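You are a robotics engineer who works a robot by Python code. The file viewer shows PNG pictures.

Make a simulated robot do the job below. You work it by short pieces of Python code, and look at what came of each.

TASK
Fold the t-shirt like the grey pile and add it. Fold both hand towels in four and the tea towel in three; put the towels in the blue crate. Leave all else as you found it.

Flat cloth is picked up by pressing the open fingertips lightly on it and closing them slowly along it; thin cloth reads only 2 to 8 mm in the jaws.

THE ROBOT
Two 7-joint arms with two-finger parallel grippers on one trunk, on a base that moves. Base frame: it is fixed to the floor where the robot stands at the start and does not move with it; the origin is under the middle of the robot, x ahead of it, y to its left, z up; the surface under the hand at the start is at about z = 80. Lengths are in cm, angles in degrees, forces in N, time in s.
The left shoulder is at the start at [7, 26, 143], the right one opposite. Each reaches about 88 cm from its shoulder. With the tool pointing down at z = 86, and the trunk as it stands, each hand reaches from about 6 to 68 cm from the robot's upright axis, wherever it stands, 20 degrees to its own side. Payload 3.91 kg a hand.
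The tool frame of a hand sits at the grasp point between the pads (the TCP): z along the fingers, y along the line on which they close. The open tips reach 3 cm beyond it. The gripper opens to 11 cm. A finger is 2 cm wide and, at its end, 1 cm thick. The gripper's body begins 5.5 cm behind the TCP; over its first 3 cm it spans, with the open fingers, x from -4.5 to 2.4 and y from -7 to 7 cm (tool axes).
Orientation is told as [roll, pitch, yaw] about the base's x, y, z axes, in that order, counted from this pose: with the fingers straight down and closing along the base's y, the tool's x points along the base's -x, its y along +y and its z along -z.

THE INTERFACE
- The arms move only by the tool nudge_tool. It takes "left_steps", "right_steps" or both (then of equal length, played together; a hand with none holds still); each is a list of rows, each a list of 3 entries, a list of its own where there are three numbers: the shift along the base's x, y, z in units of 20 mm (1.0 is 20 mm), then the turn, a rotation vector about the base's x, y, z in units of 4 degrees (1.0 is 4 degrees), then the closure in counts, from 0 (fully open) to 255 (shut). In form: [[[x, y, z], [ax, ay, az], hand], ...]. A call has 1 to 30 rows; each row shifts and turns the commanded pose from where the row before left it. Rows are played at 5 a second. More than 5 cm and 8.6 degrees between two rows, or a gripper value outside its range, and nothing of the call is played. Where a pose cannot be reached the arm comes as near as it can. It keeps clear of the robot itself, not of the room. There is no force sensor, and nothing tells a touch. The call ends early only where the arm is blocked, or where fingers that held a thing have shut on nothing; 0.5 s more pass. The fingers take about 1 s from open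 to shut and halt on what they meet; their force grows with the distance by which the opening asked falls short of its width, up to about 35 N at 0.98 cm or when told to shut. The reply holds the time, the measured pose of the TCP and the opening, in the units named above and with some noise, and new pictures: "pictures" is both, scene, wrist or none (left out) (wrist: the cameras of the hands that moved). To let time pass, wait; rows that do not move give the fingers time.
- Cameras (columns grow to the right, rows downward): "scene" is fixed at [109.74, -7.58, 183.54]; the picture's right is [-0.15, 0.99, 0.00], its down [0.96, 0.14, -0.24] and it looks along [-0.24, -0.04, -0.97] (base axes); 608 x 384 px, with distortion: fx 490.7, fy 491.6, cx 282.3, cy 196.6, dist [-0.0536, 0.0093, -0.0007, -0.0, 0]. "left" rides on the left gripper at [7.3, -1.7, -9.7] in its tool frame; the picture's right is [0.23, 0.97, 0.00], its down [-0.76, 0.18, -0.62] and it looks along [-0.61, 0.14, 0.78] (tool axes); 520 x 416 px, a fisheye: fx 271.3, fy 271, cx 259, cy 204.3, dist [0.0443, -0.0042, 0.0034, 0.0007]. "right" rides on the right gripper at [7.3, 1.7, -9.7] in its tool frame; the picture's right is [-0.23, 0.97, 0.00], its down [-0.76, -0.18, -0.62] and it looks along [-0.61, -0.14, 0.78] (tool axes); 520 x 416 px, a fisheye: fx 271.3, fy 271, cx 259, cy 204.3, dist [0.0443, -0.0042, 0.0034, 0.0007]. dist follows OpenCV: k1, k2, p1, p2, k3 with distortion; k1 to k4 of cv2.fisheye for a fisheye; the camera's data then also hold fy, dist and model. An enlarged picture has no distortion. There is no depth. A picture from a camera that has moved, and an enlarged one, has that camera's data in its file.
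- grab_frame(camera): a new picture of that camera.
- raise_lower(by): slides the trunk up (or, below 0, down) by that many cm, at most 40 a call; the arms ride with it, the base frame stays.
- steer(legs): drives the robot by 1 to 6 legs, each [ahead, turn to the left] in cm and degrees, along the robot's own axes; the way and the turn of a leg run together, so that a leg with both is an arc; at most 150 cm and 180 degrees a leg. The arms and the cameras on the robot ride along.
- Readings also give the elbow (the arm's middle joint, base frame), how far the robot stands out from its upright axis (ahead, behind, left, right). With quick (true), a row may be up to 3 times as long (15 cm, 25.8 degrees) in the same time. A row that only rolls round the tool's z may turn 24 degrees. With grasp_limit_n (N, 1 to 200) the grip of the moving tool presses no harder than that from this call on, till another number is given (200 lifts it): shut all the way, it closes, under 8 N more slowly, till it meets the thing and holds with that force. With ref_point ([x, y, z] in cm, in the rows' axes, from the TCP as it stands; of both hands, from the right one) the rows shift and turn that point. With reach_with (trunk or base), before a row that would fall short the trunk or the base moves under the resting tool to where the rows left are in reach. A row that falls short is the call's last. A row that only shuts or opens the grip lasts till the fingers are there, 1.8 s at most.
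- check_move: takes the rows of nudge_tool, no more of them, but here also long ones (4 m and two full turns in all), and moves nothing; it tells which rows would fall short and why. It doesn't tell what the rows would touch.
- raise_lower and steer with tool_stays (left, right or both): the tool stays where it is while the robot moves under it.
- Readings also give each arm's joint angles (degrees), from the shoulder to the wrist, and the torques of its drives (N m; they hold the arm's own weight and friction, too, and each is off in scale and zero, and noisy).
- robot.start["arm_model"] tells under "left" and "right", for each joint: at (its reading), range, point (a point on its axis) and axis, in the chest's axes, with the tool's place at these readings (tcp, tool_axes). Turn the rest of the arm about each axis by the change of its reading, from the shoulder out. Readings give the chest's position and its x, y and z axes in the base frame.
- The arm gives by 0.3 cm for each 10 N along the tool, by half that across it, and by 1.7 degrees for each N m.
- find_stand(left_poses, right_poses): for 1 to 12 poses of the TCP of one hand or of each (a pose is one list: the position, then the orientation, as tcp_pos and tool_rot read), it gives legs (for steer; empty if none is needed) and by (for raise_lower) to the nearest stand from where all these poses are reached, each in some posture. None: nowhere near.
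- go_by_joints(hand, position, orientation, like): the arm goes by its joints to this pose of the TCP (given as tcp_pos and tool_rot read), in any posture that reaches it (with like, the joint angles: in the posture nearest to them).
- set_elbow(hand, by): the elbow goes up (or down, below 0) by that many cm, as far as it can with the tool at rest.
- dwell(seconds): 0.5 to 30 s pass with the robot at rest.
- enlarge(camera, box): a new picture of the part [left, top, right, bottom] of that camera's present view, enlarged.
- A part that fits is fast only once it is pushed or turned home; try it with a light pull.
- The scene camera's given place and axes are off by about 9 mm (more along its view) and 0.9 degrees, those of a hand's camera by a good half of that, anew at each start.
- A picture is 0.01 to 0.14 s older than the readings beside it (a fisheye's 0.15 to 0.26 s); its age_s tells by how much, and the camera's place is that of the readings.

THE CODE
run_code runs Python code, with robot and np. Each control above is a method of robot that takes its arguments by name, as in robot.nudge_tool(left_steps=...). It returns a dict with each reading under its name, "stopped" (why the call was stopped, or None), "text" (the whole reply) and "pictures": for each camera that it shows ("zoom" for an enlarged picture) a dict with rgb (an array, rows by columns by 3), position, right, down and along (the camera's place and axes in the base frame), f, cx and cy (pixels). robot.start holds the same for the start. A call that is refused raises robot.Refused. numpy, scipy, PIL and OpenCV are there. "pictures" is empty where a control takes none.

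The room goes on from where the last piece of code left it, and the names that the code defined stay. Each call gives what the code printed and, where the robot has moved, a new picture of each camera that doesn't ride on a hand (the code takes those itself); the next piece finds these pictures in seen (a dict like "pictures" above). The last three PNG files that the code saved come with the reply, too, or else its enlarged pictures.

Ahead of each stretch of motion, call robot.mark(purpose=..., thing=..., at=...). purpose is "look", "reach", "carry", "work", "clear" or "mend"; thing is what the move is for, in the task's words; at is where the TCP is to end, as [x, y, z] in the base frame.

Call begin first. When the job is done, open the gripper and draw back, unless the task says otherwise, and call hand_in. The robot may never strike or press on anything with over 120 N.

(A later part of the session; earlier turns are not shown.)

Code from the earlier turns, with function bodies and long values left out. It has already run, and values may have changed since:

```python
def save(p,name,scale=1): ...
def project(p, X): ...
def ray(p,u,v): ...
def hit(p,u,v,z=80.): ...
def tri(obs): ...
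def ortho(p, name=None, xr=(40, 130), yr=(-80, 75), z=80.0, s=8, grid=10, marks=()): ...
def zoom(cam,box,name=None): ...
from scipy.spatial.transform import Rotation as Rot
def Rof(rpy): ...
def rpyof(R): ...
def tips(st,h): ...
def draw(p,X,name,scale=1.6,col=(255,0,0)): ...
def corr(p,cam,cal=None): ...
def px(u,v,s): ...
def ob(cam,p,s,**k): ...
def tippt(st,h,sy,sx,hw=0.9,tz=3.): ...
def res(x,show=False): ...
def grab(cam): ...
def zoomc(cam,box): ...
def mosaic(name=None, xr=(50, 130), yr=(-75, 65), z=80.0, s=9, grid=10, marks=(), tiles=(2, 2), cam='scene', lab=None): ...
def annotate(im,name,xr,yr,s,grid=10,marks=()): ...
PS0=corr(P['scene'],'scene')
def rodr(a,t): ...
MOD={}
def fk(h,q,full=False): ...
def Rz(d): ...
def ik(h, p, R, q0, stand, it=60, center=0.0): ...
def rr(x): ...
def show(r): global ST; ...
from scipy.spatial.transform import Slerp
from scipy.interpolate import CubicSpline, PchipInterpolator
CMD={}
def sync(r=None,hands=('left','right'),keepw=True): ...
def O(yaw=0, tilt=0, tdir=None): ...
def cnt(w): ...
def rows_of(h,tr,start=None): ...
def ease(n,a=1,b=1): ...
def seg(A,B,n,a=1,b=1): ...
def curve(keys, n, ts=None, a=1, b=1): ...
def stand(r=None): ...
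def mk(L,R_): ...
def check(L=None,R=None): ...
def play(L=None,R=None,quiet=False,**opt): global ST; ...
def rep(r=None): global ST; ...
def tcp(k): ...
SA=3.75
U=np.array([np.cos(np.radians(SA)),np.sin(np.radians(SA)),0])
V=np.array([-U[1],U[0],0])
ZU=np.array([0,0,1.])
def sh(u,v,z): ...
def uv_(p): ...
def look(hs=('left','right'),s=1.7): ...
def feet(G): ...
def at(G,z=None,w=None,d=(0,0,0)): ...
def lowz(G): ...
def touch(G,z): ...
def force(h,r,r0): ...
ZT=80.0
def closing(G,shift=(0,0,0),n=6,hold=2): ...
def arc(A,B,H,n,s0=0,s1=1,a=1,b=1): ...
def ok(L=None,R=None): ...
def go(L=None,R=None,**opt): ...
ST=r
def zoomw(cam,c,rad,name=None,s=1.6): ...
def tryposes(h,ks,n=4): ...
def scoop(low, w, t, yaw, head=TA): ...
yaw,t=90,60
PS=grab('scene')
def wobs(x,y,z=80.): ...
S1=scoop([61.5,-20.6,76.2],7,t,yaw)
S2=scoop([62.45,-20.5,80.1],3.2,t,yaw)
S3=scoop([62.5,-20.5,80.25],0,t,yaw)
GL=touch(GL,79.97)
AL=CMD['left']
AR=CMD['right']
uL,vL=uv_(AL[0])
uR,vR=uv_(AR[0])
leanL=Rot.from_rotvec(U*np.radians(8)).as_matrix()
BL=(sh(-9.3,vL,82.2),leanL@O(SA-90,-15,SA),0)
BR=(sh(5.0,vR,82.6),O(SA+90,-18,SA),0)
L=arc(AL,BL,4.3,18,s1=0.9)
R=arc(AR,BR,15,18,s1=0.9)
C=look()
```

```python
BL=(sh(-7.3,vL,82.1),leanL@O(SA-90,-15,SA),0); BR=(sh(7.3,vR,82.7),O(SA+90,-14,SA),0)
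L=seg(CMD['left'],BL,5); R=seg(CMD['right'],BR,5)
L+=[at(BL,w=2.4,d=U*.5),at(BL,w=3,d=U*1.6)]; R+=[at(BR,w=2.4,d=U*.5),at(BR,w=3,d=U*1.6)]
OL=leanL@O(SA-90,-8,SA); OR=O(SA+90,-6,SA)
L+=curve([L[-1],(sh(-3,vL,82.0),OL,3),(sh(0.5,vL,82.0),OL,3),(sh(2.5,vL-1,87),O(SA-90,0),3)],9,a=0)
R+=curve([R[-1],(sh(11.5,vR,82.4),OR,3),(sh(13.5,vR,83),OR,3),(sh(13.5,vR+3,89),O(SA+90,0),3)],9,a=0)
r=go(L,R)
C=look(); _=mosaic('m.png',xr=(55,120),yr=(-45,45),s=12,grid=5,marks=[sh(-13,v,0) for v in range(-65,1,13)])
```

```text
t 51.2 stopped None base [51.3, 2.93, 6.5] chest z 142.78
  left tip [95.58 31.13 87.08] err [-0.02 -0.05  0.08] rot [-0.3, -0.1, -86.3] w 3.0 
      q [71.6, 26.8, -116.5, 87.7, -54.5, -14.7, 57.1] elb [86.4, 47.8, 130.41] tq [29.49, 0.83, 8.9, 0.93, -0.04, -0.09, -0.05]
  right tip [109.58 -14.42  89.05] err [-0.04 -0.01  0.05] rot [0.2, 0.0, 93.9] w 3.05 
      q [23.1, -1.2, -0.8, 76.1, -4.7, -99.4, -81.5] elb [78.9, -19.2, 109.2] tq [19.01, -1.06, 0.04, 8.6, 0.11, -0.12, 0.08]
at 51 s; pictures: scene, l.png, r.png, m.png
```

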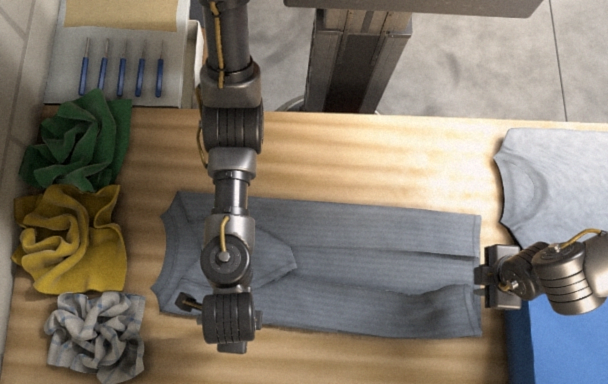

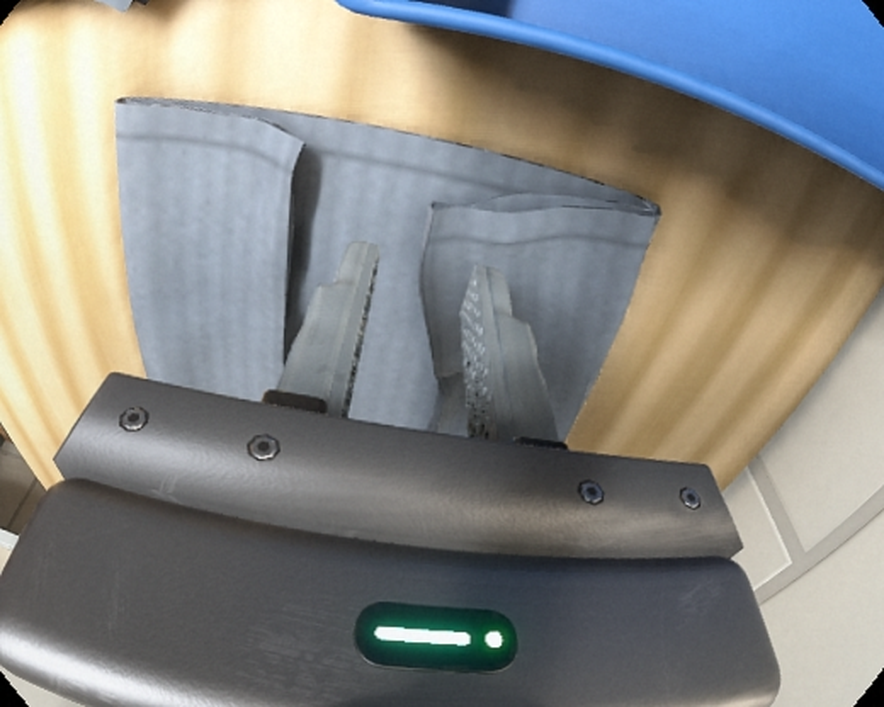

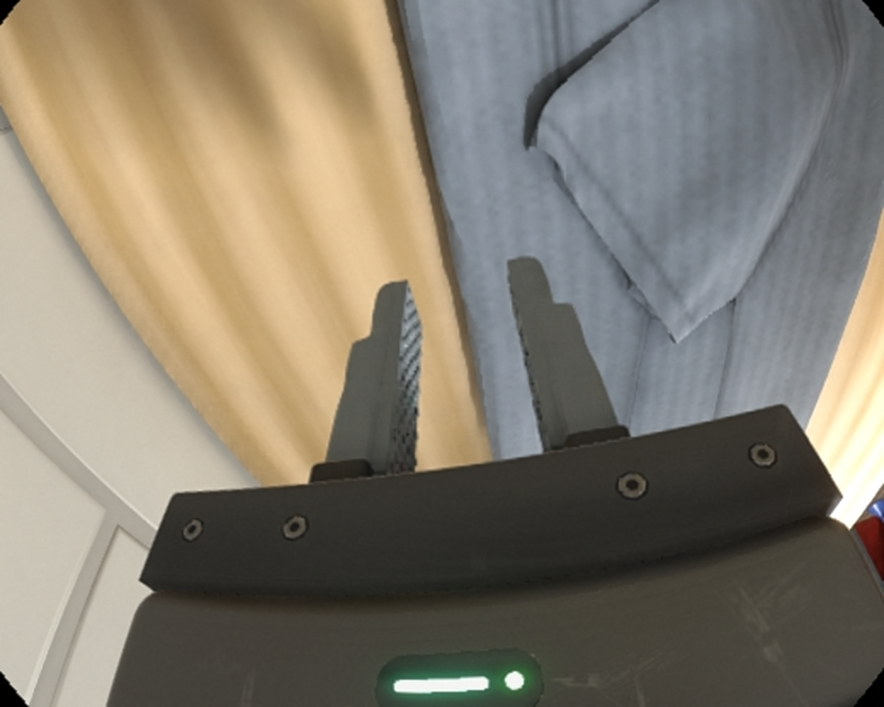

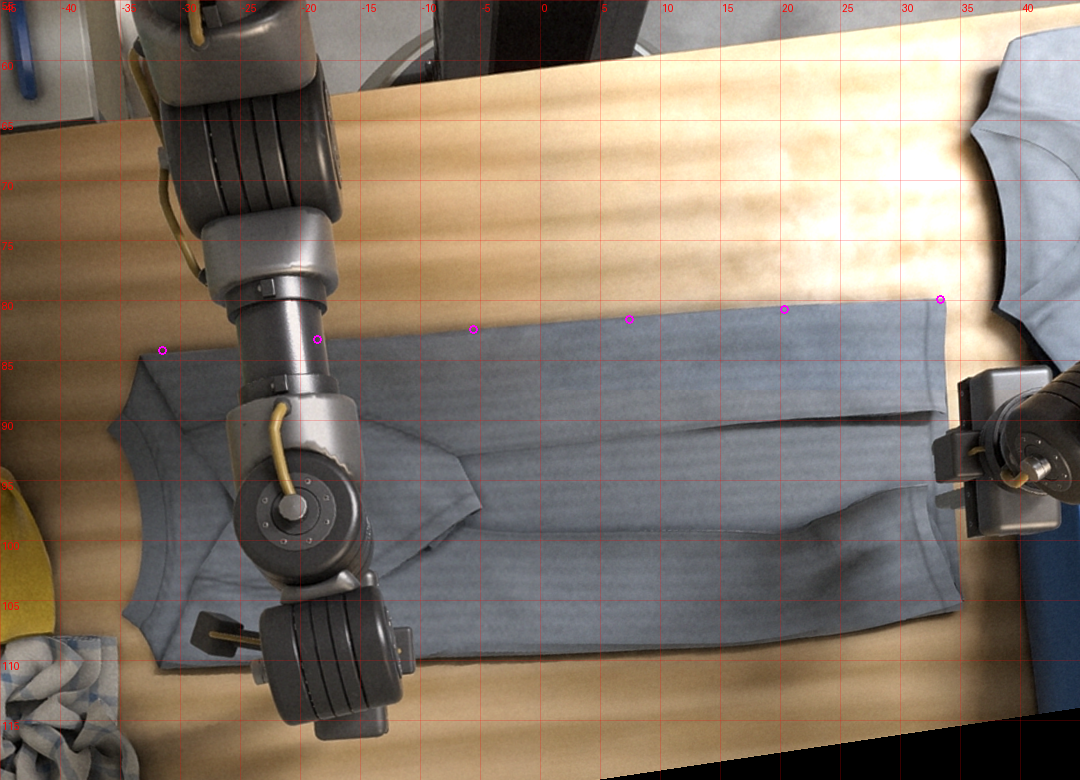

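```python
def emu(k,des):
    cur=stand(); b=ST['robot x, y, heading']; Rr=Rz(b[2]-des[2])
    p=Rr@(np.array(k[0])-np.array([des[0],des[1],0]))+np.array([b[0],b[1],cur[3]-des[3]])
    return (p,Rr@k[1],k[2])
def emucheck(des,kl,kr,n=None):
    L=[emu(k,des) for k in kl] if kl else None; R=[emu(k,des) for k in kr] if kr else None
    kw,_=mk(L,R); t=robot.check_move(**kw)['text']
    import re
    return re.sub(r'; with reach_with[^)]*','',t).replace('another posture of the arm reaches the last pose','other posture ok')
def halfkeys(u,yaw=0,v0=-2.7,vend=-37):
    o=O(SA+yaw)
    return [(sh(u,v0,90),o,4.6),(sh(u,v0,80.3),o,4.6),(sh(u,v0-2,90),o,0),(sh(u,v0-3,102),o,0),(sh(u,v0-4,111),o,0),(sh(u,-17,101),o,0),(sh(u,-27,91),o,0),(sh(u,vend,83),o,0),(sh(u,vend-6,83),o,3)]
for hd in (6.5,12,18,24):
  for cz in (143,136):
    print(hd,cz,'Lnear',emucheck((51.3,2.93,hd,cz),halfkeys(-9.5),halfkeys(9.5)))
```

```text
6.5 143 Lnear left hand would fall short: row 4, 5, 6, 7, 8, 9 (row 4: joint 5, 7 at its end (1 is at the shoulder); short by 7.1 cm and 0.0 degrees; no clear posture reaches the last pose from here; it does with the tool turned by [-15.0, -1.0, 0.0] degrees about the base axes)
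right hand would fall short: row 1, 2, 3, 4, 5, 6, 7 (row 1: the arm would meet the robot's body; short by 22.5 cm and 43.0 degrees; other posture ok)
6.5 136 Lnear left hand would fall short: row 3, 4, 5, 6, 7, 8, 9 (row 3: joint 5, 7 at its end (1 is at the shoulder); short by 1.4 cm and 0.0 degrees; no clear posture reaches the last pose from here; it does with the tool turned by [-15.0, -1.0, 0.0] degrees about the base axes)
right hand would fall short: row 1, 2, 3, 4, 5, 6, 7, 8, 9 (row 1: the arm would meet the robot's body; short by 27.9 cm and 53.0 degrees; other posture ok)
12 143 Lnear left hand would fall short: row 4, 5, 6, 7, 8, 9 (row 4: joint 5, 7 at its end (1 is at the shoulder); short by 5.1 cm and 0.0 degrees; no clear posture reaches the last pose from here; it does with the tool turned by [-30.0, 1.0, 0.0] degrees about the base axes)
right hand would fall short: row 1, 2, 3, 4, 5, 6 (row 1: the arm would meet the robot's body; short by 17.3 cm and 40.0 degrees; other posture ok)
12 136 Lnear left hand would fall short: row 4, 5, 6, 7, 8, 9 (row 4: joint 5, 7 at its end (1 is at the shoulder); short by 11.6 cm and 0.0 degrees; no clear posture reaches the last pose from here; it does with the tool turned by [-15.0, 1.0, 0.0] degrees about the base axes)
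right hand would fall short: row 1, 2, 3, 4, 5, 6, 7, 8, 9 (row 1: the arm would meet the robot's body; short by 22.4 cm and 51.0 degrees; other posture ok)
18 143 Lnear left hand would fall short: row 4, 5, 6, 7, 8, 9 (row 4: joint 5, 7 at its end (1 is at the shoulder); short by 2.0 cm and 0.0 degrees; no clear posture reaches the last pose from here)
right hand would fall short: row 1, 2, 3, 4, 5, 6, 7, 8, 9 (row 1: the arm would meet the robot's body; short by 11.8 cm and 33.0 degrees; other posture ok)
18 136 Lnear left hand would fall short: row 4, 5, 6, 7, 8, 9 (row 4: joint 5, 7 at its end (1 is at the shoulder); short by 8.1 cm and 0.0 degrees; no clear posture reaches the last pose from here)
right hand would fall short: row 1, 2, 3, 4, 5, 6, 7, 8, 9 (row 1: the arm would meet the robot's body; short by 16.3 cm and 45.0 degrees; other posture ok)
24 143 Lnear left hand would fall short: row 5, 6, 7, 8, 9 (row 5: joint 5, 7 at its end (1 is at the shoulder); short by 6.7 cm and 0.0 degrees; no clear posture reaches the last pose from here)
right hand would fall short: row 1, 2, 3, 4, 5, 6, 7 (row 1: the arm would meet the robot's body; short by 6.0 cm and 22.0 degrees; other posture ok)
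24 136 Lnear left hand would fall short: row 4, 5, 6, 7, 8, 9 (row 4: joint 5, 7 at its end (1 is at the shoulder); short by 3.8 cm and 0.0 degrees; no clear posture reaches the last pose from here)
right hand would fall short: row 1, 2, 3, 4, 5, 6, 7, 8, 9 (row 1: the arm would meet the robot's body; short by 10.9 cm and 38.0 degrees; other posture ok)
at 51 s; pictures: scene
```

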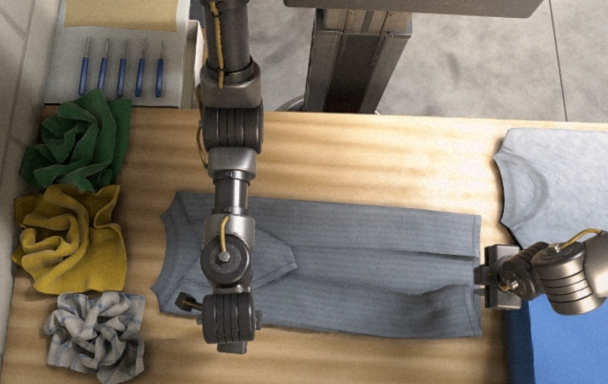

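```python
pa=dict(PS0); pb_=dict(PS0); pb_['position']=PS0['position']+np.array([0,0,13.0])
print('torso corner',tri([(pa,284,5),(pb_,283,54)]))
def segd(p1,q1,p2,q2):
    d1=q1-p1; d2=q2-p2; r=p1-p2; a=d1@d1; e=d2@d2; f=d2@r
    if a<1e-9 and e<1e-9: return np.linalg.norm(r)
    if a<1e-9: s=0; t=np.clip(f/e,0,1)
    else:
        c=d1@r
        if e<1e-9: t=0; s=np.clip(-c/a,0,1)
        else:
            b=d1@d2; den=a*e-b*b; s=np.clip((b*f-c*e)/den,0,1) if den>1e-9 else 0
            t=(b*s+f)/e
            if t<0: t=0; s=np.clip(-c/a,0,1)
            elif t>1: t=1; s=np.clip((b-c)/a,0,1)
    return np.linalg.norm(p1+d1*s-p2-d2*t)
def caps(h,q):
    p,R,pts,axs=fk(h,q,True); cy=-1.7 if h=='left' else 1.7
    T=lambda *v:p+R@np.array(v,float)
    return dict(up=(pts[1]+(pts[3]-pts[1])*.25,pts[3],6.3),fore=(pts[3],pts[4],5.2),j5=(pts[4]-axs[4]*2.5,pts[4]+axs[4]*2.5,5.2),
      j6=(pts[5]-axs[5]*2,pts[5]+axs[5]*2,5.2),hand=(T(-1,-3.6,-9),T(-1,3.6,-9),4.2),fing=(T(0,0,-5),T(0,0,1.5),2.0),cam=(T(7.3,cy,-10.2),T(6,cy,-12),2.4))
def boxd(a,b,lo,hi):
    P_=a+(b-a)*np.linspace(0,1,7)[:,None]; return np.linalg.norm(np.maximum(np.maximum(lo-P_,P_-hi),0),axis=1).min()
def selfclear(h,q,c=None):
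    c=c or caps(h,q); d=[]
    for k in('up','fore','j5','j6','hand','cam'):
        d.append(boxd(c[k][0],c[k][1],np.array([-8,-17,-24.]),np.array([12,17,8.]))-c[k][2])
        d.append(boxd(c[k][0],c[k][1],np.array([-26,-10,-120.]),np.array([-7,10,10.]))-c[k][2])
    for k in('j5','fore'): d.append(segd(c['cam'][0],c['cam'][1],c[k][0],c[k][1])-c['cam'][2]-c[k][2])
    return min(d)
def pairclear(cl,cr): return min(segd(a[0],a[1],b[0],b[1])-a[2]-b[2] for a in cl.values() for b in cr.values())
rng=np.random.default_rng(0)
def postures(h,k,st,n=40):
    m=MOD[h]; out=[]
    for i in range(n):
        q0=np.array([rng.uniform(-10,110),rng.uniform(-10,60),rng.uniform(-140,20),rng.uniform(40,120),rng.uniform(-60,60),rng.uniform(-100,30),rng.uniform(-150,150)])
        q,e,a,pts=ik(h,np.array(k[0])-3*k[1][:,2],k[1],q0,st,it=40)
        if e<0.15 and a<0.6:
            out.append((q,selfclear(h,q),min((q-m['lo']).min(),(m['hi']-q).min()),pts[3]))
    return out
for q in ([-11.9,18.1,-3.3,133.4,-33.1,-78.0,50.9],[30.6,-0.4,-2.0,68.9,4.0,-99.6,-1.9],[-12.1,9.5,-8.5,132.6,12.3,-91.9,2.9]): print(selfclear('right',np.array(q)))
print(selfclear('left',np.array([72.5,33.4,-106.9,115.2,-61.1,-53.7,160.5])))
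for hd,cz in ((24,136),(24,130),(30,138)):
  for yaw in (0,180):
    ps=postures('right',(sh(9.5,-2.7,80.3),O(SA+yaw),4),(51.3,2.93,hd,cz),25); ps.sort(key=lambda t:t[0][2])
    print(hd,cz,yaw)
    for p_ in ps[::max(1,len(ps)//5)]: print('  ',np.round(p_[0]),round(p_[1],1),round(p_[2]),np.round(p_[3]))
```

```text
torso corner (array([ 66.6168285 , -12.92962034, 125.17632032]), [np.float64(0.01789362429680249), np.float64(0.017893624296799998)])
2.530346339218684
-3.835351205332115
-2.5845023891931604
7.5799731770102925
24 136 0
24 136 180
24 130 0
   [ 58. -21. -31.  16. -48. -68.  99.] -0.4 2 [ 90.   8. 114.]
   [ 54. -20. -26.  23. -44. -75.  94.] -0.3 3 [ 90.   7. 112.]
   [ 49. -20. -23.  31. -34. -82.  84.] -0.4 3 [ 88.   6. 109.]
   [ 47. -20. -22.  34. -30. -84.  80.] -0.5 3 [ 88.   6. 108.]
   [ 46. -21. -22.  36. -25. -85.  74.] -0.6 2 [ 87.   6. 108.]
24 130 180
   [ 58. -21. -31.  15. -48. -68. -81.] -0.4 2 [ 90.   8. 114.]
   [ 58. -21. -31.  16. -47. -69. -81.] -0.4 2 [ 90.   8. 114.]
   [ 53. -20. -26.  25. -42. -76. -87.] -0.3 3 [ 90.   7. 111.]
   [  48.  -20.  -22.   34.  -31.  -84. -100.] -0.5 3 [ 88.   6. 109.]
   [  47.  -21.  -22.   35.  -27.  -85. -103.] -0.6 2 [ 87.   6. 108.]
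   [  46.  -21.  -21.   37.  -22.  -86. -108.] -0.7 2 [ 87.   6. 108.]
30 138 0
   [ 53. -17. -31.   9. -31. -60.  85.] 0.1 6 [ 90.  10. 119.]
   [ 50. -16. -28.  17. -29. -65.  83.] 0.2 7 [ 90.   9. 117.]
   [ 42. -17. -20.  29.  -6. -74.  59.] -0.2 6 [ 87.   8. 114.]
   [ 42. -19. -19.  30.   2. -75.  51.] -0.3 4 [ 86.   8. 113.]
   [ 42. -19. -18.  29.   6. -74.  47.] -0.4 4 [ 86.   8. 114.]
   [ 42. -21. -16.  28.  14. -73.  38.] -0.7 2 [ 86.   9. 114.]
30 138 180
   [ 54. -18. -31.   7. -30. -59. -96.] 0.0 5 [ 90.  10. 119.]
   [ 54. -17. -31.   9. -30. -59. -95.] 0.1 6 [ 90.  10. 119.]
   [ 53. -17. -30.  10. -30. -60. -95.] 0.1 6 [ 90.  10. 119.]
   [ 52. -17. -30.  13. -30. -62. -95.] 0.1 6 [ 90.   9. 118.]
   [  46.  -16.  -24.   24.  -22.  -70. -105.] 0.2 7 [ 89.   8. 115.]
   [  42.  -20.  -17.   28.   12.  -74. -139.] -0.6 3 [ 86.   9. 114.]
at 51 s; pictures: none, as the robot has not moved
```

```python
def best(h,k,st,n=14):
    ps=postures(h,k,st,n)
    if not ps: return None
    ps.sort(key=lambda t:-min(t[1]+4,t[2]/3)); return ps[0]
def fmt(b): return 'none' if b is None else '%s c%.1f m%d'%(np.round(b[0]).astype(int).tolist(),b[1],b[2])
for hd,cz in ((12,143),(20,143),(20,136),(28,140)):
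    st=(51.3,2.93,hd,cz); print('---',hd,cz)
    for nm,h,k in [('Ls','left',(sh(9,-2.7,80.3),O(SA-180),4)),('Rs','right',(sh(-9,-2.7,80.3),O(SA),4)),
                   ('La','left',(sh(9,-8,108),O(SA-180,30,SA-90),0)),('Ra','right',(sh(-9,-8,108),O(SA,30,SA+90),0)),
                   ('Le','left',(sh(9,-38,83),O(SA-180,30,SA-90),0)),('Re','right',(sh(-9,-38,83),O(SA,0),0))]:
        print(nm,fmt(best(h,k,st)))
```

```text
--- 12 143
Ls [57, 8, -93, 38, -59, -13, -71] c3.7 m25
Rs none
La [95, 30, -121, 91, -37, 21, -31] c7.3 m26
Ra [90, -6, -111, 109, -43, -21, -155] c2.2 m17
Le none
Re [-9, 0, -15, 104, -24, -96, 47] c0.5 m19
--- 20 143
Ls [45, -4, -34, 24, -41, -58, -132] c1.8 m18
Rs none
La [90, 19, -109, 79, -48, 24, -40] c5.8 m35
Ra [87, 3, -107, 116, -49, -27, -150] c3.5 m21
Le none
Re [-14, -1, -5, 109, -28, -95, 49] c0.8 m19
--- 20 136
Ls [68, 0, -109, 43, -62, -2, -60] c2.8 m22
Rs none
La [99, 20, -111, 84, -47, 29, -33] c5.9 m35
Ra [94, 3, -99, 120, -57, -21, -142] c3.5 m23
Le none
Re [74, 21, -130, 120, -55, -35, -160] c6.0 m12
--- 28 140
Ls [44, -15, -24, 24, -18, -69, -160] c0.3 m8
Rs [28, -16, -42, 52, -49, -80, 117] c-1.5 m6
La [90, 6, -104, 67, -57, 28, -47] c4.0 m26
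Ra [83, 11, -96, 125, -65, -30, -140] c4.7 m18
Le none
Re [-19, -9, 10, 118, -34, -99, 45] c-0.7 m13
at 51 s; pictures: none, as the robot has not moved
```

```python
import re
def emuseq(seq):
    # seq: list of (des stand, left pose, right pose)
    L=[emu(a,d) for d,a,b in seq]; R=[emu(b,d) for d,a,b in seq]
    kw,_=mk(L,R); t=robot.check_move(**kw)['text']
    t=re.sub(r'; with reach_with[^)]*','',t).replace('another posture of the arm reaches the last pose','other posture ok').replace(' (1 is at the shoulder)','')
    return t
AX=(51.3,2.93)
def HP(v,z,tl=0,tr=0,ul=-9,ur=9,fl=0,fr=0):
    a=Rot.from_rotvec(-V*np.radians(fl)).as_matrix(); b=Rot.from_rotvec(-V*np.radians(fr)).as_matrix()
    return (sh(ul,v,z),a@O(SA-180,tl,SA-90),0),(sh(ur,v,z),b@O(SA+180,tr,SA-90),0)
for cz in (143,137):
  for h0,h1,h2 in ((33,5,-25),):
    st=lambda h:AX+(h,cz)
    keys=[(st(h0),)+HP(-2.7,80.3),(st(h0),)+HP(-12,90),(st(h0),)+HP(-23,100,15,0),(st(h1),)+HP(-23,100,15,0),(st(h1),)+HP(-34,107,15,0),(st(h1),)+HP(-45,102,15,0),(st(h2),)+HP(-45,102,15,0),(st(h2),)+HP(-55,92,15,0),(st(h2),)+HP(-64,83,15,0)]
    print('--',cz)
    for d,a,b in keys:
        bl=best('left',a,d,8); br=best('right',b,d,8)
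        print(d[2],uv_(a[0]),a[0][2],fmt(bl),'|',fmt(br), None if bl is None or br is None else round(pairclear(caps('left',bl[0]),caps('right',br[0])),1))
```

```text
-- 143
33 [-9.  -2.7] 80.3 [50, 6, -92, 66, -66, -33, -65] c3.2 m18 | none None
33 [ -9. -12.] 90.0 [64, -5, -104, 83, -75, -24, -31] c1.9 m9 | [75, 8, -115, 68, -59, -4, 1] c4.1 m24 1.5
33 [ -9. -23.] 100.0 [79, -10, -108, 97, -61, -9, -15] c1.4 m12 | [84, 28, -109, 101, -69, -9, 11] c7.0 m14 3.2
5 [ -9. -23.] 100.0 [82, 14, -116, 122, -54, -24, 9] c5.2 m21 | [85, -12, -115, 63, -66, 7, -11] c1.2 m10 0.8
5 [ -9. -34.] 107.0 [92, -3, -109, 117, -58, -13, 24] c2.6 m20 | [93, 7, -109, 87, -72, 3, -8] c4.2 m12 2.1
5 [ -9. -45.] 102.0 [73, -16, -97, 90, -72, -20, 10] c0.4 m7 | [92, 20, -119, 94, -62, 0, -15] c6.0 m22 2.0
-25 [ -9. -45.] 102.0 [78, 11, -104, 120, -71, -29, 43] c4.6 m13 | none None
-25 [ -9. -55.] 92.0 [74, -3, -117, 88, -50, -23, 26] c2.4 m19 | [48, -16, -23, 33, -46, -80, -137] c0.3 m7 -0.8
-25 [ -9. -64.] 83.0 [40, -15, -63, 42, -44, -48, -47] c-0.4 m8 | none None
-- 137
33 [-9.  -2.7] 80.3 [68, 4, -115, 82, -60, -18, -41] c3.4 m23 | [47, -10, -29, 29, -46, -69, -80] c1.0 m12 3.2
33 [ -9. -12.] 90.0 [82, -9, -119, 96, -63, -10, -15] c1.7 m14 | [79, 11, -108, 76, -68, -6, 5] c4.6 m15 2.3
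33 [ -9. -23.] 100.0 [80, -9, -96, 101, -73, -8, -11] c1.6 m11 | [100, 26, -123, 108, -60, 0, 19] c6.8 m23 3.2
5 [ -9. -23.] 100.0 [89, 15, -110, 129, -59, -18, 17] c5.2 m14 | [91, -10, -111, 69, -71, 9, -8] c1.5 m12 0.9
5 [ -9. -34.] 107.0 [104, -4, -109, 121, -53, -6, 31] c2.4 m19 | none None
5 [ -9. -45.] 102.0 [80, -16, -93, 95, -77, -14, 18] c0.4 m6 | [107, 16, -133, 101, -50, 10, -7] c5.5 m13 1.3
-25 [ -9. -45.] 102.0 [93, 8, -109, 126, -64, -20, 52] c4.3 m17 | none None
-25 [ -9. -55.] 92.0 [75, -1, -105, 95, -63, -24, 30] c2.8 m20 | [48, -18, -10, 42, -59, -95, -129] c0.0 m4 -2.5
-25 [ -9. -64.] 83.0 [47, -13, -70, 53, -61, -46, -22] c0.2 m10 | [58, -12, -26, 9, -36, -62, -152] c1.1 m7 0.0
at 51 s; pictures: none, as the robot has not moved
```

```python
def HP(v,z,tl=0,tr=0,ul=-9.3,ur=9,fl=0,fr=0,yl=-180,yr=180):
    a=Rot.from_rotvec(-V*np.radians(fl)).as_matrix(); b=Rot.from_rotvec(-V*np.radians(fr)).as_matrix()
    return (sh(ul,v,z),a@O(SA+yl,tl,SA-90),0),(sh(ur,v,z),b@O(SA+yr,tr,SA+90),0)
cur=AX+(6.5,stand()[3])
for cz in (143,137):
 for yr in (180,0):
  for h0,h1 in ((36,0),):
    st=lambda h:AX+(h,cz)
    keys=[(AX+(20,cz),(sh(-3,-2,90),O(SA-120),3),(sh(10,-30,92),O(SA+90+(yr-90)*.4),3)),(st(h0),)+HP(-5,88,yl=-170,yr=yr*.95),(st(h0),)+HP(-2.7,80.3,yr=yr),(st(h0),)+HP(-8,93,15,15,yr=yr),(st(h0),)+HP(-16,107,35,35,yr=yr),(st((h0+h1)/2),)+HP(-16,107,35,35,yr=yr),(st(h1),)+HP(-16,107,35,35,yr=yr),
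       (st(h1),)+HP(-27,101,35,30,yr=yr),(st(h1),)+HP(-38,92,35,25,yr=yr),(st(h1),)+HP(-49,83,35,20,yr=yr),(st(h1),)+HP(-55,83,35,20,yr=yr)]
    print('--',cz,yr,h0,h1,emuseq(keys))
    if yr==180:
      for d,a,b in keys[2:]:
        bl=best('left',a,d,8); br=best('right',b,d,8)
        print(d[2],uv_(a[0]),a[0][2],fmt(bl),'|',fmt(br), None if bl is None or br is None else round(pairclear(caps('left',bl[0]),caps('right',br[0])),1))
```

```text
-- 143 180 36 0 right hand would fall short: row 4 (row 4: the arm would meet the robot's body; short by 3.1 cm and 3.0 degrees; other posture ok)
36 [-9.3 -2.7] 80.3 [56, 1, -107, 65, -60, -23, -59] c2.6 m23 | [43, -11, -24, 22, -19, -64, -106] c0.8 m11 3.5
36 [-9.3 -8. ] 93.0 [74, 6, -113, 92, -54, -7, -39] c3.7 m28 | [77, 18, -115, 83, -45, -10, 4] c5.7 m31 4.4
36 [ -9.3 -16. ] 107.0 [74, 11, -92, 105, -59, 2, -32] c4.5 m24 | [81, 49, -104, 116, -37, -16, -2] c6.3 m27 9.9
18.0 [ -9.3 -16. ] 107.0 [68, 32, -86, 123, -59, -8, -22] c7.0 m21 | [80, 24, -98, 98, -44, -8, -9] c6.5 m40 9.9
0 [ -9.3 -16. ] 107.0 [81, 53, -113, 138, -36, -18, -18] c6.0 m6 | [82, -1, -102, 75, -43, 5, -17] c2.9 m22 9.9
0 [ -9.3 -27. ] 101.0 [56, 34, -88, 126, -52, -30, -16] c4.9 m17 | [86, 7, -121, 83, -29, 8, -15] c4.2 m25 9.1
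0 [ -9.3 -38. ] 92.0 [61, 13, -112, 104, -27, -29, -19] c4.6 m34 | [68, 19, -100, 74, -48, 1, -42] c5.6 m35 8.3
0 [ -9.3 -49. ] 83.0 [37, -2, -88, 69, -33, -28, -49] c1.6 m21 | [63, 22, -109, 59, -41, 8, -54] c5.9 m38 7.6
0 [ -9.3 -55. ] 83.0 [32, -12, -78, 55, -34, -29, -61] c-0.8 m10 | [54, 26, -85, 52, -55, 2, -75] c6.4 m28 7.6
-- 143 0 36 0 right hand would fall short: row 2, 3, 4, 5, 6, 7, 8, 9, 10, 11 (row 2: the arm would meet the robot's body; short by 11.0 cm and 70.0 degrees; other posture ok)
-- 137 180 36 0 right hand would fall short: row 1, 2, 4, 5, 6, 7, 8, 9, 10, 11 (row 1: joint 6 at its end; short by 1.7 cm and 3.0 degrees; other posture ok)
36 [-9.3 -2.7] 80.3 [73, -2, -125, 81, -54, -12, -38] c2.6 m21 | [47, -6, -31, 32, -55, -67, -68] c1.7 m17 3.5
36 [-9.3 -8. ] 93.0 [81, 7, -111, 100, -57, -5, -32] c4.0 m26 | [86, 19, -117, 91, -47, -7, 12] c5.9 m29 4.4
36 [ -9.3 -16. ] 107.0 [104, 5, -123, 112, -22, 12, -15] c3.8 m23 | [78, 51, -85, 121, -55, -14, 5] c6.6 m23 9.9
18.0 [ -9.3 -16. ] 107.0 [101, 27, -121, 128, -29, -2, -11] c7.0 m15 | [86, 25, -96, 102, -48, -5, -2] c6.6 m35 9.9
0 [ -9.3 -16. ] 107.0 none | [86, 0, -96, 79, -50, 6, -14] c3.1 m23 None
0 [ -9.3 -27. ] 101.0 [89, 27, -123, 134, -26, -27, -1] c5.2 m10 | [73, 12, -82, 84, -65, -4, -28] c4.7 m18 9.1
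0 [ -9.3 -38. ] 92.0 [57, 16, -95, 112, -47, -33, -14] c4.5 m32 | [82, 20, -115, 85, -39, 6, -28] c5.9 m31 8.3
0 [ -9.3 -49. ] 83.0 [52, -2, -103, 82, -32, -27, -25] c2.0 m21 | [58, 27, -83, 68, -61, -6, -61] c6.6 m23 7.6
0 [ -9.3 -55. ] 83.0 [48, -10, -97, 70, -36, -26, -30] c0.5 m12 | [56, 32, -78, 65, -64, -4, -69] c7.2 m20 7.6
-- 137 0 36 0 right hand would fall short: row 1, 2, 3, 4, 5, 6, 7, 8, 9, 10, 11 (row 1: the arm would meet the robot's body; short by 3.4 cm and 13.0 degrees; other posture ok)
at 51 s; pictures: scene
```

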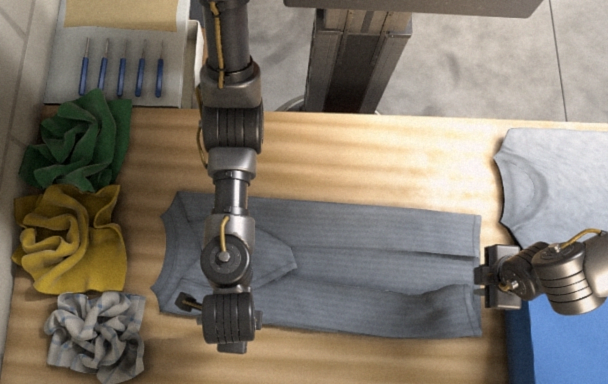

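```python
def ride(k,dth,about=None):
    b=about if about is not None else ST['robot x, y, heading']; c=np.array([b[0],b[1],0]); return (Rz(dth)@(np.array(k[0])-c)+c,Rz(dth)@k[1],k[2])
for n,uv in dict(nearcorner=(118,99),nearflap=(305,145),farflap=(432,203),farcorner=(660,209)).items():
    X=hit(C['left'],*px(*uv,1.7),80.9); print(n,np.round(X,1),uv_(X))
WP=4.8
GL=(sh(-9.0,-0.2-WP/2,ZT),O(SA-180),WP); GR=(sh(9.0,-0.2-WP/2,ZT),O(SA+180),WP)
KL=at(GL,87); KR=ride(at(GR,88,d=-V*2),-31)
L=curve([CMD['left'],(sh(-4,-4,88),O(SA-135),4),KL],13); R=curve([CMD['right'],KR],13)
robot.mark(purpose='reach',thing='t-shirt',at=tcp(GR))
r=go(L,R)
r=robot.set_elbow(hand='right',by=14); rep(r)
```

```text
nearcorner [80.5 33.3 80.9] [-12.41  -0.07]
nearflap [89.8 32.7 80.9] [-3.19 -1.29]
farflap [95.7 31.6 80.9] [ 2.64 -2.82]
farcorner [105.7  34.8  80.9] [12.86 -0.24]
Traceback (most recent call last):
  File "code41", line 11, in <module>
    r=go(L,R)
  File "code22", line 15, in go
    return play(L,R,**opt)
  File "code16", line 67, in play
    r=robot.nudge_tool(**{k:v[i:i+30] for k,v in kw.items()},**opt); ST=r
Refused: row 5 steps farther than a row can; nothing moved
at 51 s; pictures: scene
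```

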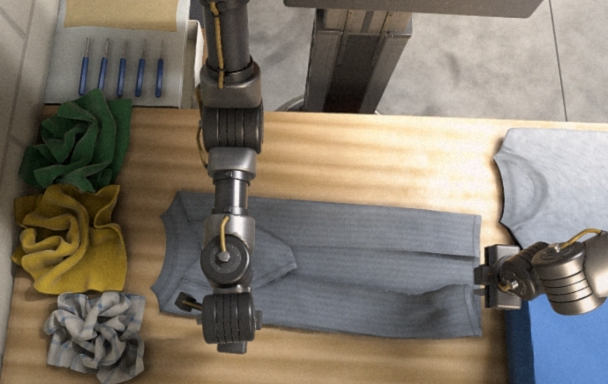

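```python
def _fun(keys,ts):
    f=PchipInterpolator(ts,np.array([k[0] for k in keys],float)); sl=Slerp(ts,Rot.from_matrix([k[1] for k in keys])); ws=[k[2] for k in keys]
    return lambda s:(f(s),sl(float(np.clip(s,ts[0],ts[-1]))).as_matrix(),float(np.interp(s,ts,ws)))
def flow(kl=None,kr=None,v=4.0,wmax=7.5,a=1,b=1,startL=None,startR=None,nmin=2):
    # key lists (same length if both; the start pose is added); timed so that no row passes v cm or wmax degrees
    K={}
    if kl: K['l']=[startL or CMD['left']]+list(kl)
    if kr: K['r']=[startR or CMD['right']]+list(kr)
    def dur(ks):
        return np.array([max(np.linalg.norm((np.array(q[0])-3*q[1][:,2])-(np.array(p[0])-3*p[1][:,2]))/v,np.degrees(Rot.from_matrix(q[1]@p[1].T).magnitude())/wmax,abs(q[2]-p[2])/2.5,0.15) for p,q in zip(ks[:-1],ks[1:])])
    D={k:dur(ks) for k,ks in K.items()}
    if len(K)==2 and len(K['l'])==len(K['r']): m=np.maximum(D['l'],D['r']); D={'l':m,'r':m}
    T=max(d.sum() for d in D.values())
    F={k:_fun(K[k],np.r_[0,np.cumsum(D[k])]/D[k].sum()) for k in K}
    n=max(nmin,int(np.ceil(T+0.8*(a+b))))
    while True:
        i=np.arange(n)+.5; sp=np.ones(n); ra=min(2.2,n/2)
        if a: sp=np.minimum(sp,i/ra)
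        if b: sp=np.minimum(sp,(n-i)/ra)
        ss=np.cumsum(sp)/sp.sum(); out={k:[F[k](s) for s in ss] for k in K}; good=True
        for k in K:
            rw=rows_of('left',out[k],K[k][0])
            if max(np.linalg.norm(r_[0])*2 for r_ in rw)>min(4.95,v*1.3) or max(np.linalg.norm(r_[1])*4 for r_ in rw)>8.5: good=False
        if good: return out.get('l'),out.get('r')
        n+=1
L,R=flow([(sh(-4,-4,88),O(SA-135),4),KL],[KR]); print(len(L))
r=go(L,R)
r=robot.set_elbow(hand='right',by=14); rep(r)
```

```text
14
t 54.5 stopped None base [51.3, 2.93, 6.5] chest z 142.7
  left tip [84.09 31.01 87.12] err [ 0.   -0.03  0.12] rot [-0.1, 0.0, -176.6] w 4.8 
      q [70.8, 31.9, -124.6, 109.9, -51.3, -29.7, -20.5] elb [84.3, 50.9, 130.0] tq [23.63, 2.62, 6.91, 2.42, 0.13, -0.09, -0.07]
  right tip [109.03   0.18  88.15] err [0.07 0.07 0.15] rot [-0.2, 0.0, 152.6] w 4.66 
      q [29.7, -8.2, -11.4, 62.0, -25.9, -92.8, -106.2] elb [81.8, -13.7, 111.8] tq [20.56, -4.51, 0.79, 8.52, 0.18, 0.02, 0.12]
t 57.1 stopped None base [51.3, 2.93, 6.5] chest z 142.77
  left tip [84.1  31.08 87.07] err [0.01 0.04 0.07] rot [-0.1, 0.0, -176.5] w 4.8 
      q [70.7, 32.0, -124.6, 109.7, -51.2, -29.6, -20.6] elb [84.3, 50.9, 130.0] tq [23.98, 1.68, 7.43, 2.6, 0.08, -0.18, -0.04]
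  right tip [108.98   0.16  88.09] err [0.02 0.05 0.09] rot [-0.1, 0.2, 152.5] w 4.66 
      q [62.0, 2.8, -84.5, 44.7, -71.6, -22.2, -19.1] elb [94.7, -17.0, 125.2] tq [25.63, -0.74, 5.39, 3.62, 0.16, -0.1, 0.06]
at 57 s; pictures: scene
```

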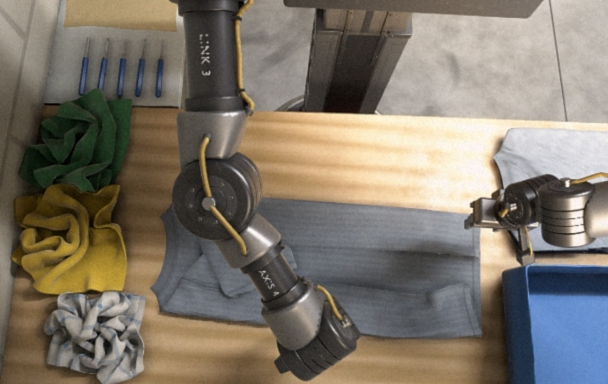

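```python
def moved(r):
    global ST
    ST=r; sync(); rep(r)
    extra=[l for l in r['text'].split('\n') if not re.match(r'^(time|left_|right_|trunk travel|robot x|stands out|chest )',l)]
    if extra: print('TEXT',extra)
    return r
r=moved(robot.steer(legs=[[0,31]],tool_stays='left'))
C=look(); _=mosaic('m.png',xr=(70,120),yr=(-45,45),s=12,grid=5)
```

```text
t 62.4 stopped None base [51.51, 2.64, 37.1] chest z 142.85
  left tip [84.2  30.79 87.02] err [0. 0. 0.] rot [-0.2, -0.1, -176.8] w 4.8 
      q [72.0, -2.4, -121.6, 80.4, -57.2, -13.0, -39.9] elb [72.1, 45.9, 129.6] tq [28.74, -2.37, 9.21, 1.52, 0.07, -0.2, -0.02]
  right tip [102.38  29.82  88.09] err [0. 0. 0.] rot [0.0, 0.1, -176.6] w 4.66 
      q [61.9, 2.5, -84.3, 44.0, -71.5, -22.1, -19.8] elb [98.8, 7.9, 125.3] tq [25.5, -1.18, 5.08, 3.28, 0.1, -0.08, 0.25]
at 62 s; pictures: scene, l.png, r.png, m.png
```

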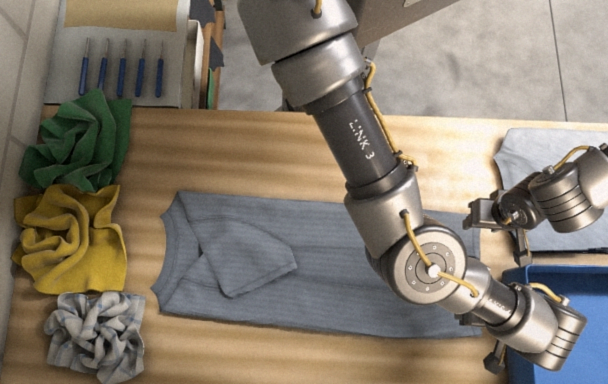

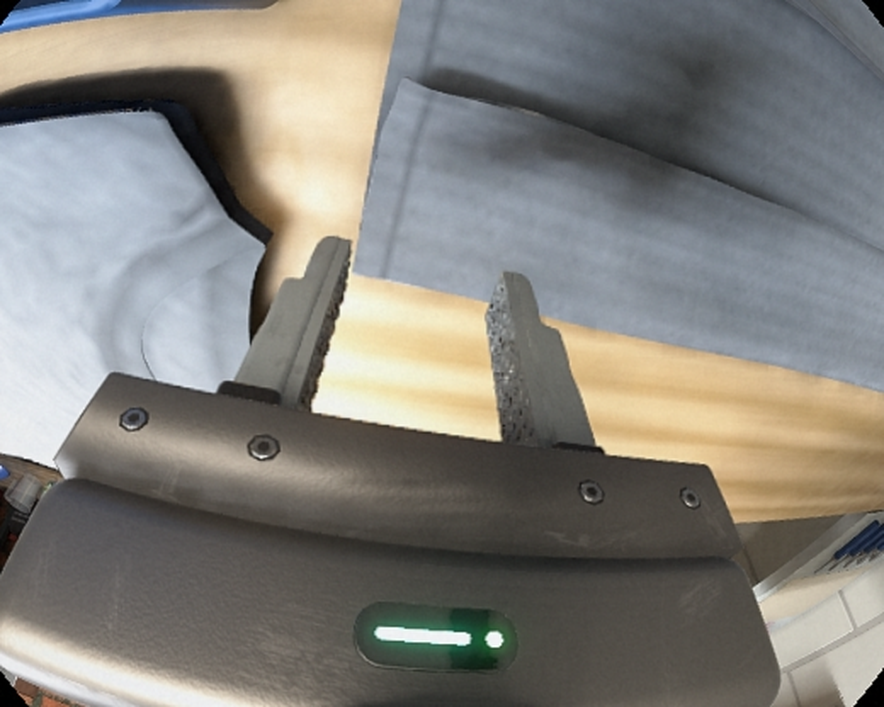

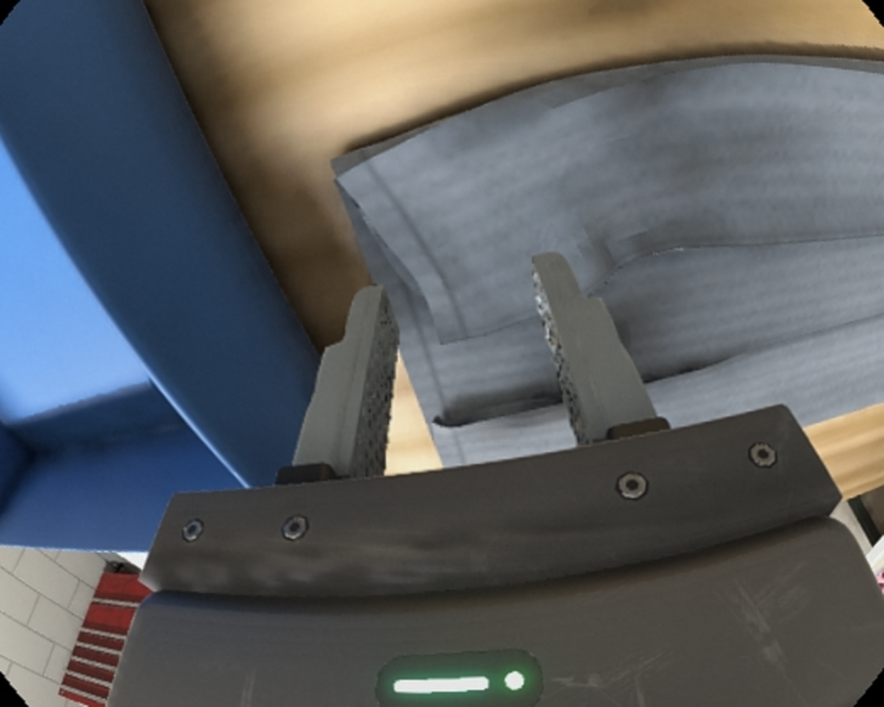

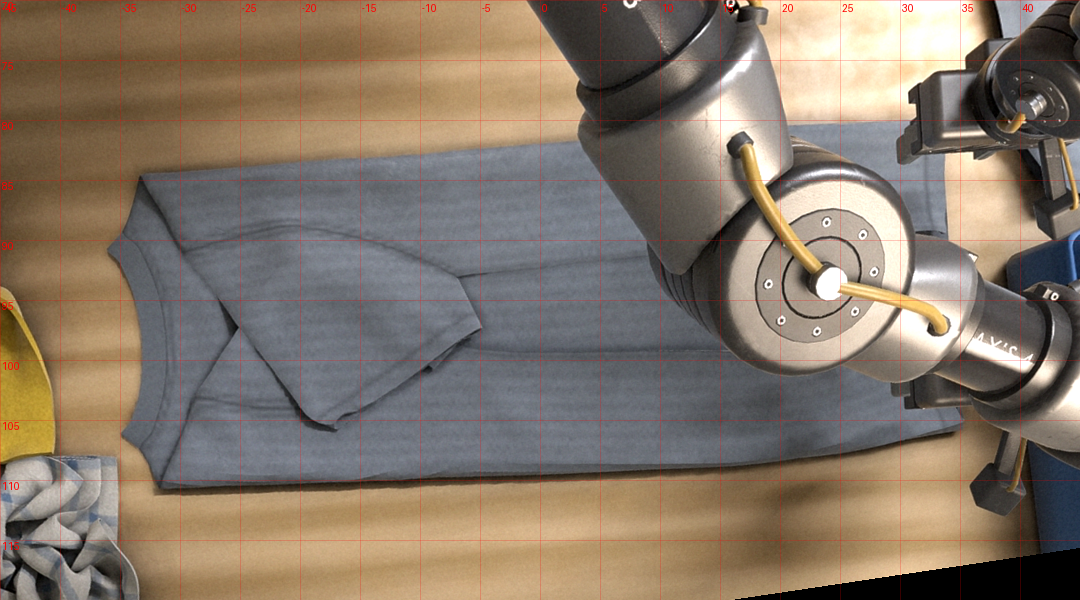

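```python
for h,n,uv,z in [('left','nearcorner',(354,272),80.6),('left','nearflap',(406,78),81.6),('right','farcorner',(332,160),80.4),('right','flap',(440,343),81.3),('right','hem',(398,345),80.3)]:
    X=hit(C[h],*px(*uv,1.7),z); print(n,np.round(X,1),uv_(X))
WP=4.7
GL=(sh(-9.0,0.15-WP/2,80.0),O(SA-180,4.5,SA-90),WP); GR=(sh(9.0,-0.45-WP/2,80.0),O(SA+180,2.3,SA-90),WP)
GL=at(GL,80.0); GR=at(GR,80.08)
L,R=flow([at(GL,83),GL],[at(GR,83),GR],v=2.2)
r0=ST
r=go(L+[GL],R+[GR])
print(force('left',r,r0),force('right',r,r0))
C=look()
```

```text
nearcorner [80.2 33.3 80.6] [-12.72  -0.08]
nearflap [89.7 33.1 81.6] [-3.26 -0.93]
farcorner [105.9  34.9  80.4] [13.02 -0.17]
flap [95.6 31.7 81.3] [ 2.52 -2.64]
hem [95.1 34.2 80.3] [ 2.18 -0.12]
t 64.5 stopped None base [51.51, 2.64, 37.0] chest z 142.81
  left tip [84.1  31.44 80.26] err [0.04 0.01 0.26] rot [4.3, 0.4, -176.4] w 4.82 
      q [64.4, -1.6, -124.6, 67.5, -47.0, -8.7, -51.3] elb [70.1, 45.1, 124.9] tq [24.04, -2.92, 5.85, 1.6, 0.05, 0.13, -0.02]
  right tip [101.97  31.97  80.36] err [-0.1  -0.04  0.28] rot [2.3, -0.2, -176.3] w 4.63 
      q [49.6, -11.9, -30.0, 9.3, -27.5, -57.4, -95.0] elb [90.9, 11.8, 121.1] tq [20.9, -3.83, 0.95, 5.21, 0.32, 0.49, 0.13]
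[ -0.7  -1.9 -13.3] [ 0.7  2.9 -6.8]
at 65 s; pictures: scene, l.png, r.png
```

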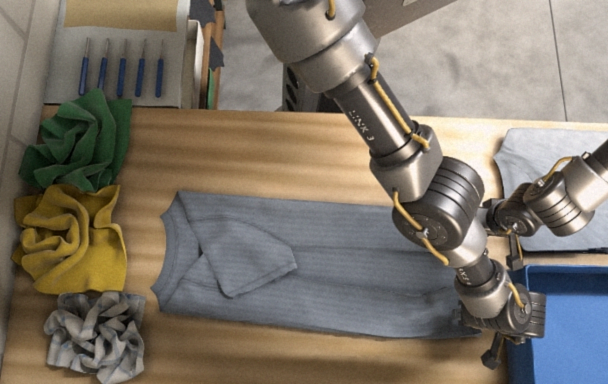

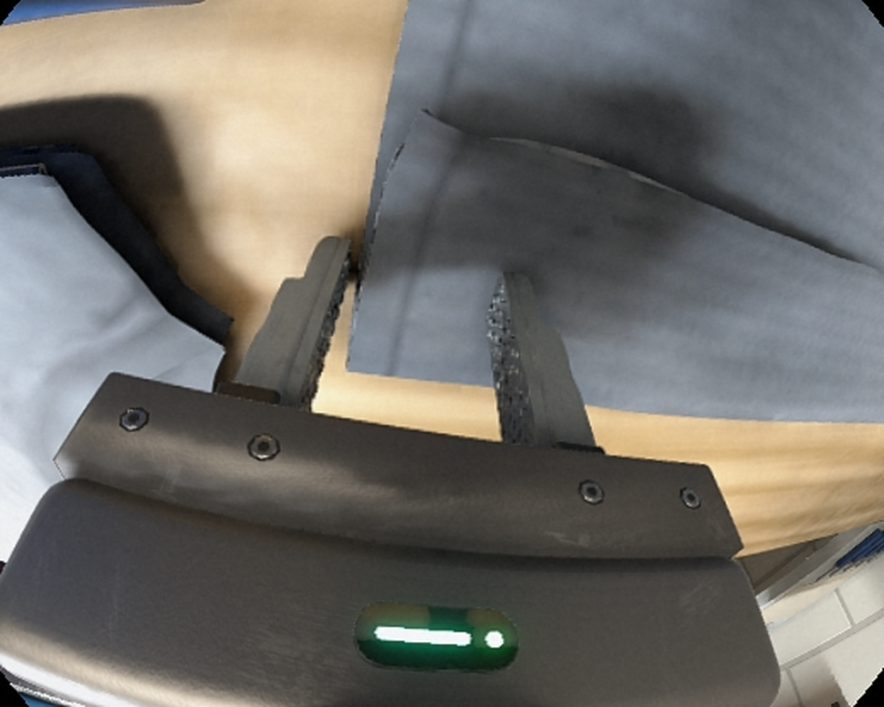

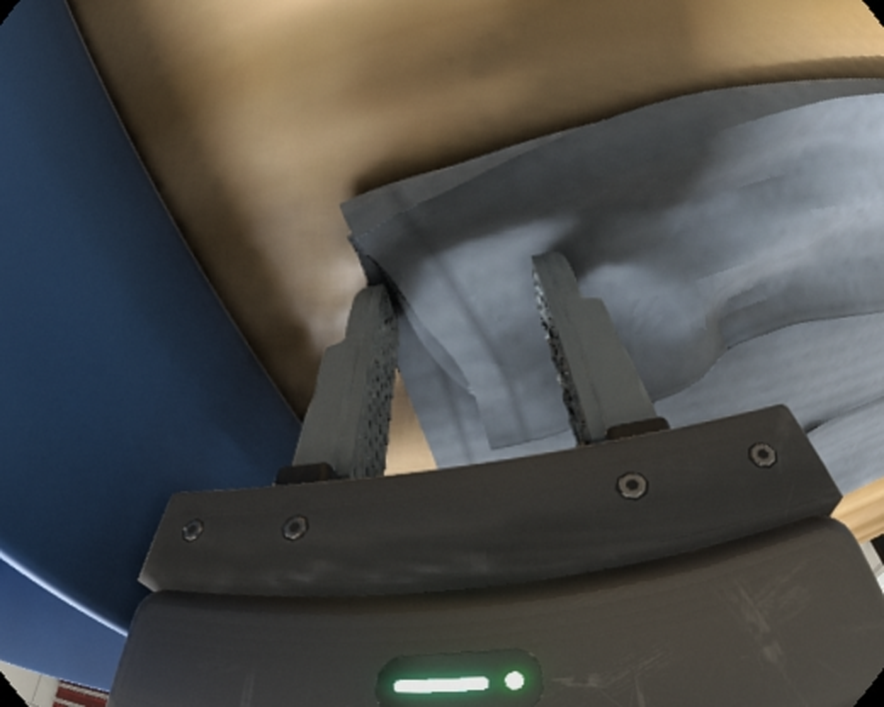

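```python
robot.mark(purpose='work',thing='t-shirt',at=tcp(GR))
r=go(closing(GL,-V*1.9-ZU*.05),closing(GR,-V*1.9-ZU*.05))
C=look()
ks=[HP(-6.5,86,10,12,-9,9),HP(-10,95,20,25,-9,9),HP(-16,107,35,35,-9,9)]
L,R=flow([k[0] for k in ks],[k[1] for k in ks],v=2.6); print(len(L),ok(L,R))
```

```text
t 66.4 stopped None base [51.51, 2.65, 37.1] chest z 142.93
  left tip [84.25 29.69 80.32] err [0.06 0.15 0.37] rot [4.3, 0.1, -176.4] w 0.72 
      q [63.8, -3.6, -124.2, 66.9, -48.1, -9.3, -49.9] elb [70.7, 43.9, 124.7] tq [21.68, -4.99, 6.24, 1.52, 0.27, 0.07, 0.0]
  right tip [102.12  30.3   80.39] err [-0.07  0.18  0.36] rot [2.0, 0.2, -176.3] w 0.82 
      q [44.0, -6.2, -32.5, 24.8, -38.9, -62.4, -83.3] elb [91.6, 7.9, 117.8] tq [19.28, -1.53, 1.39, 5.16, 0.04, -0.27, 0.02]
13 True
at 67 s; pictures: scene, l.png, r.png
```

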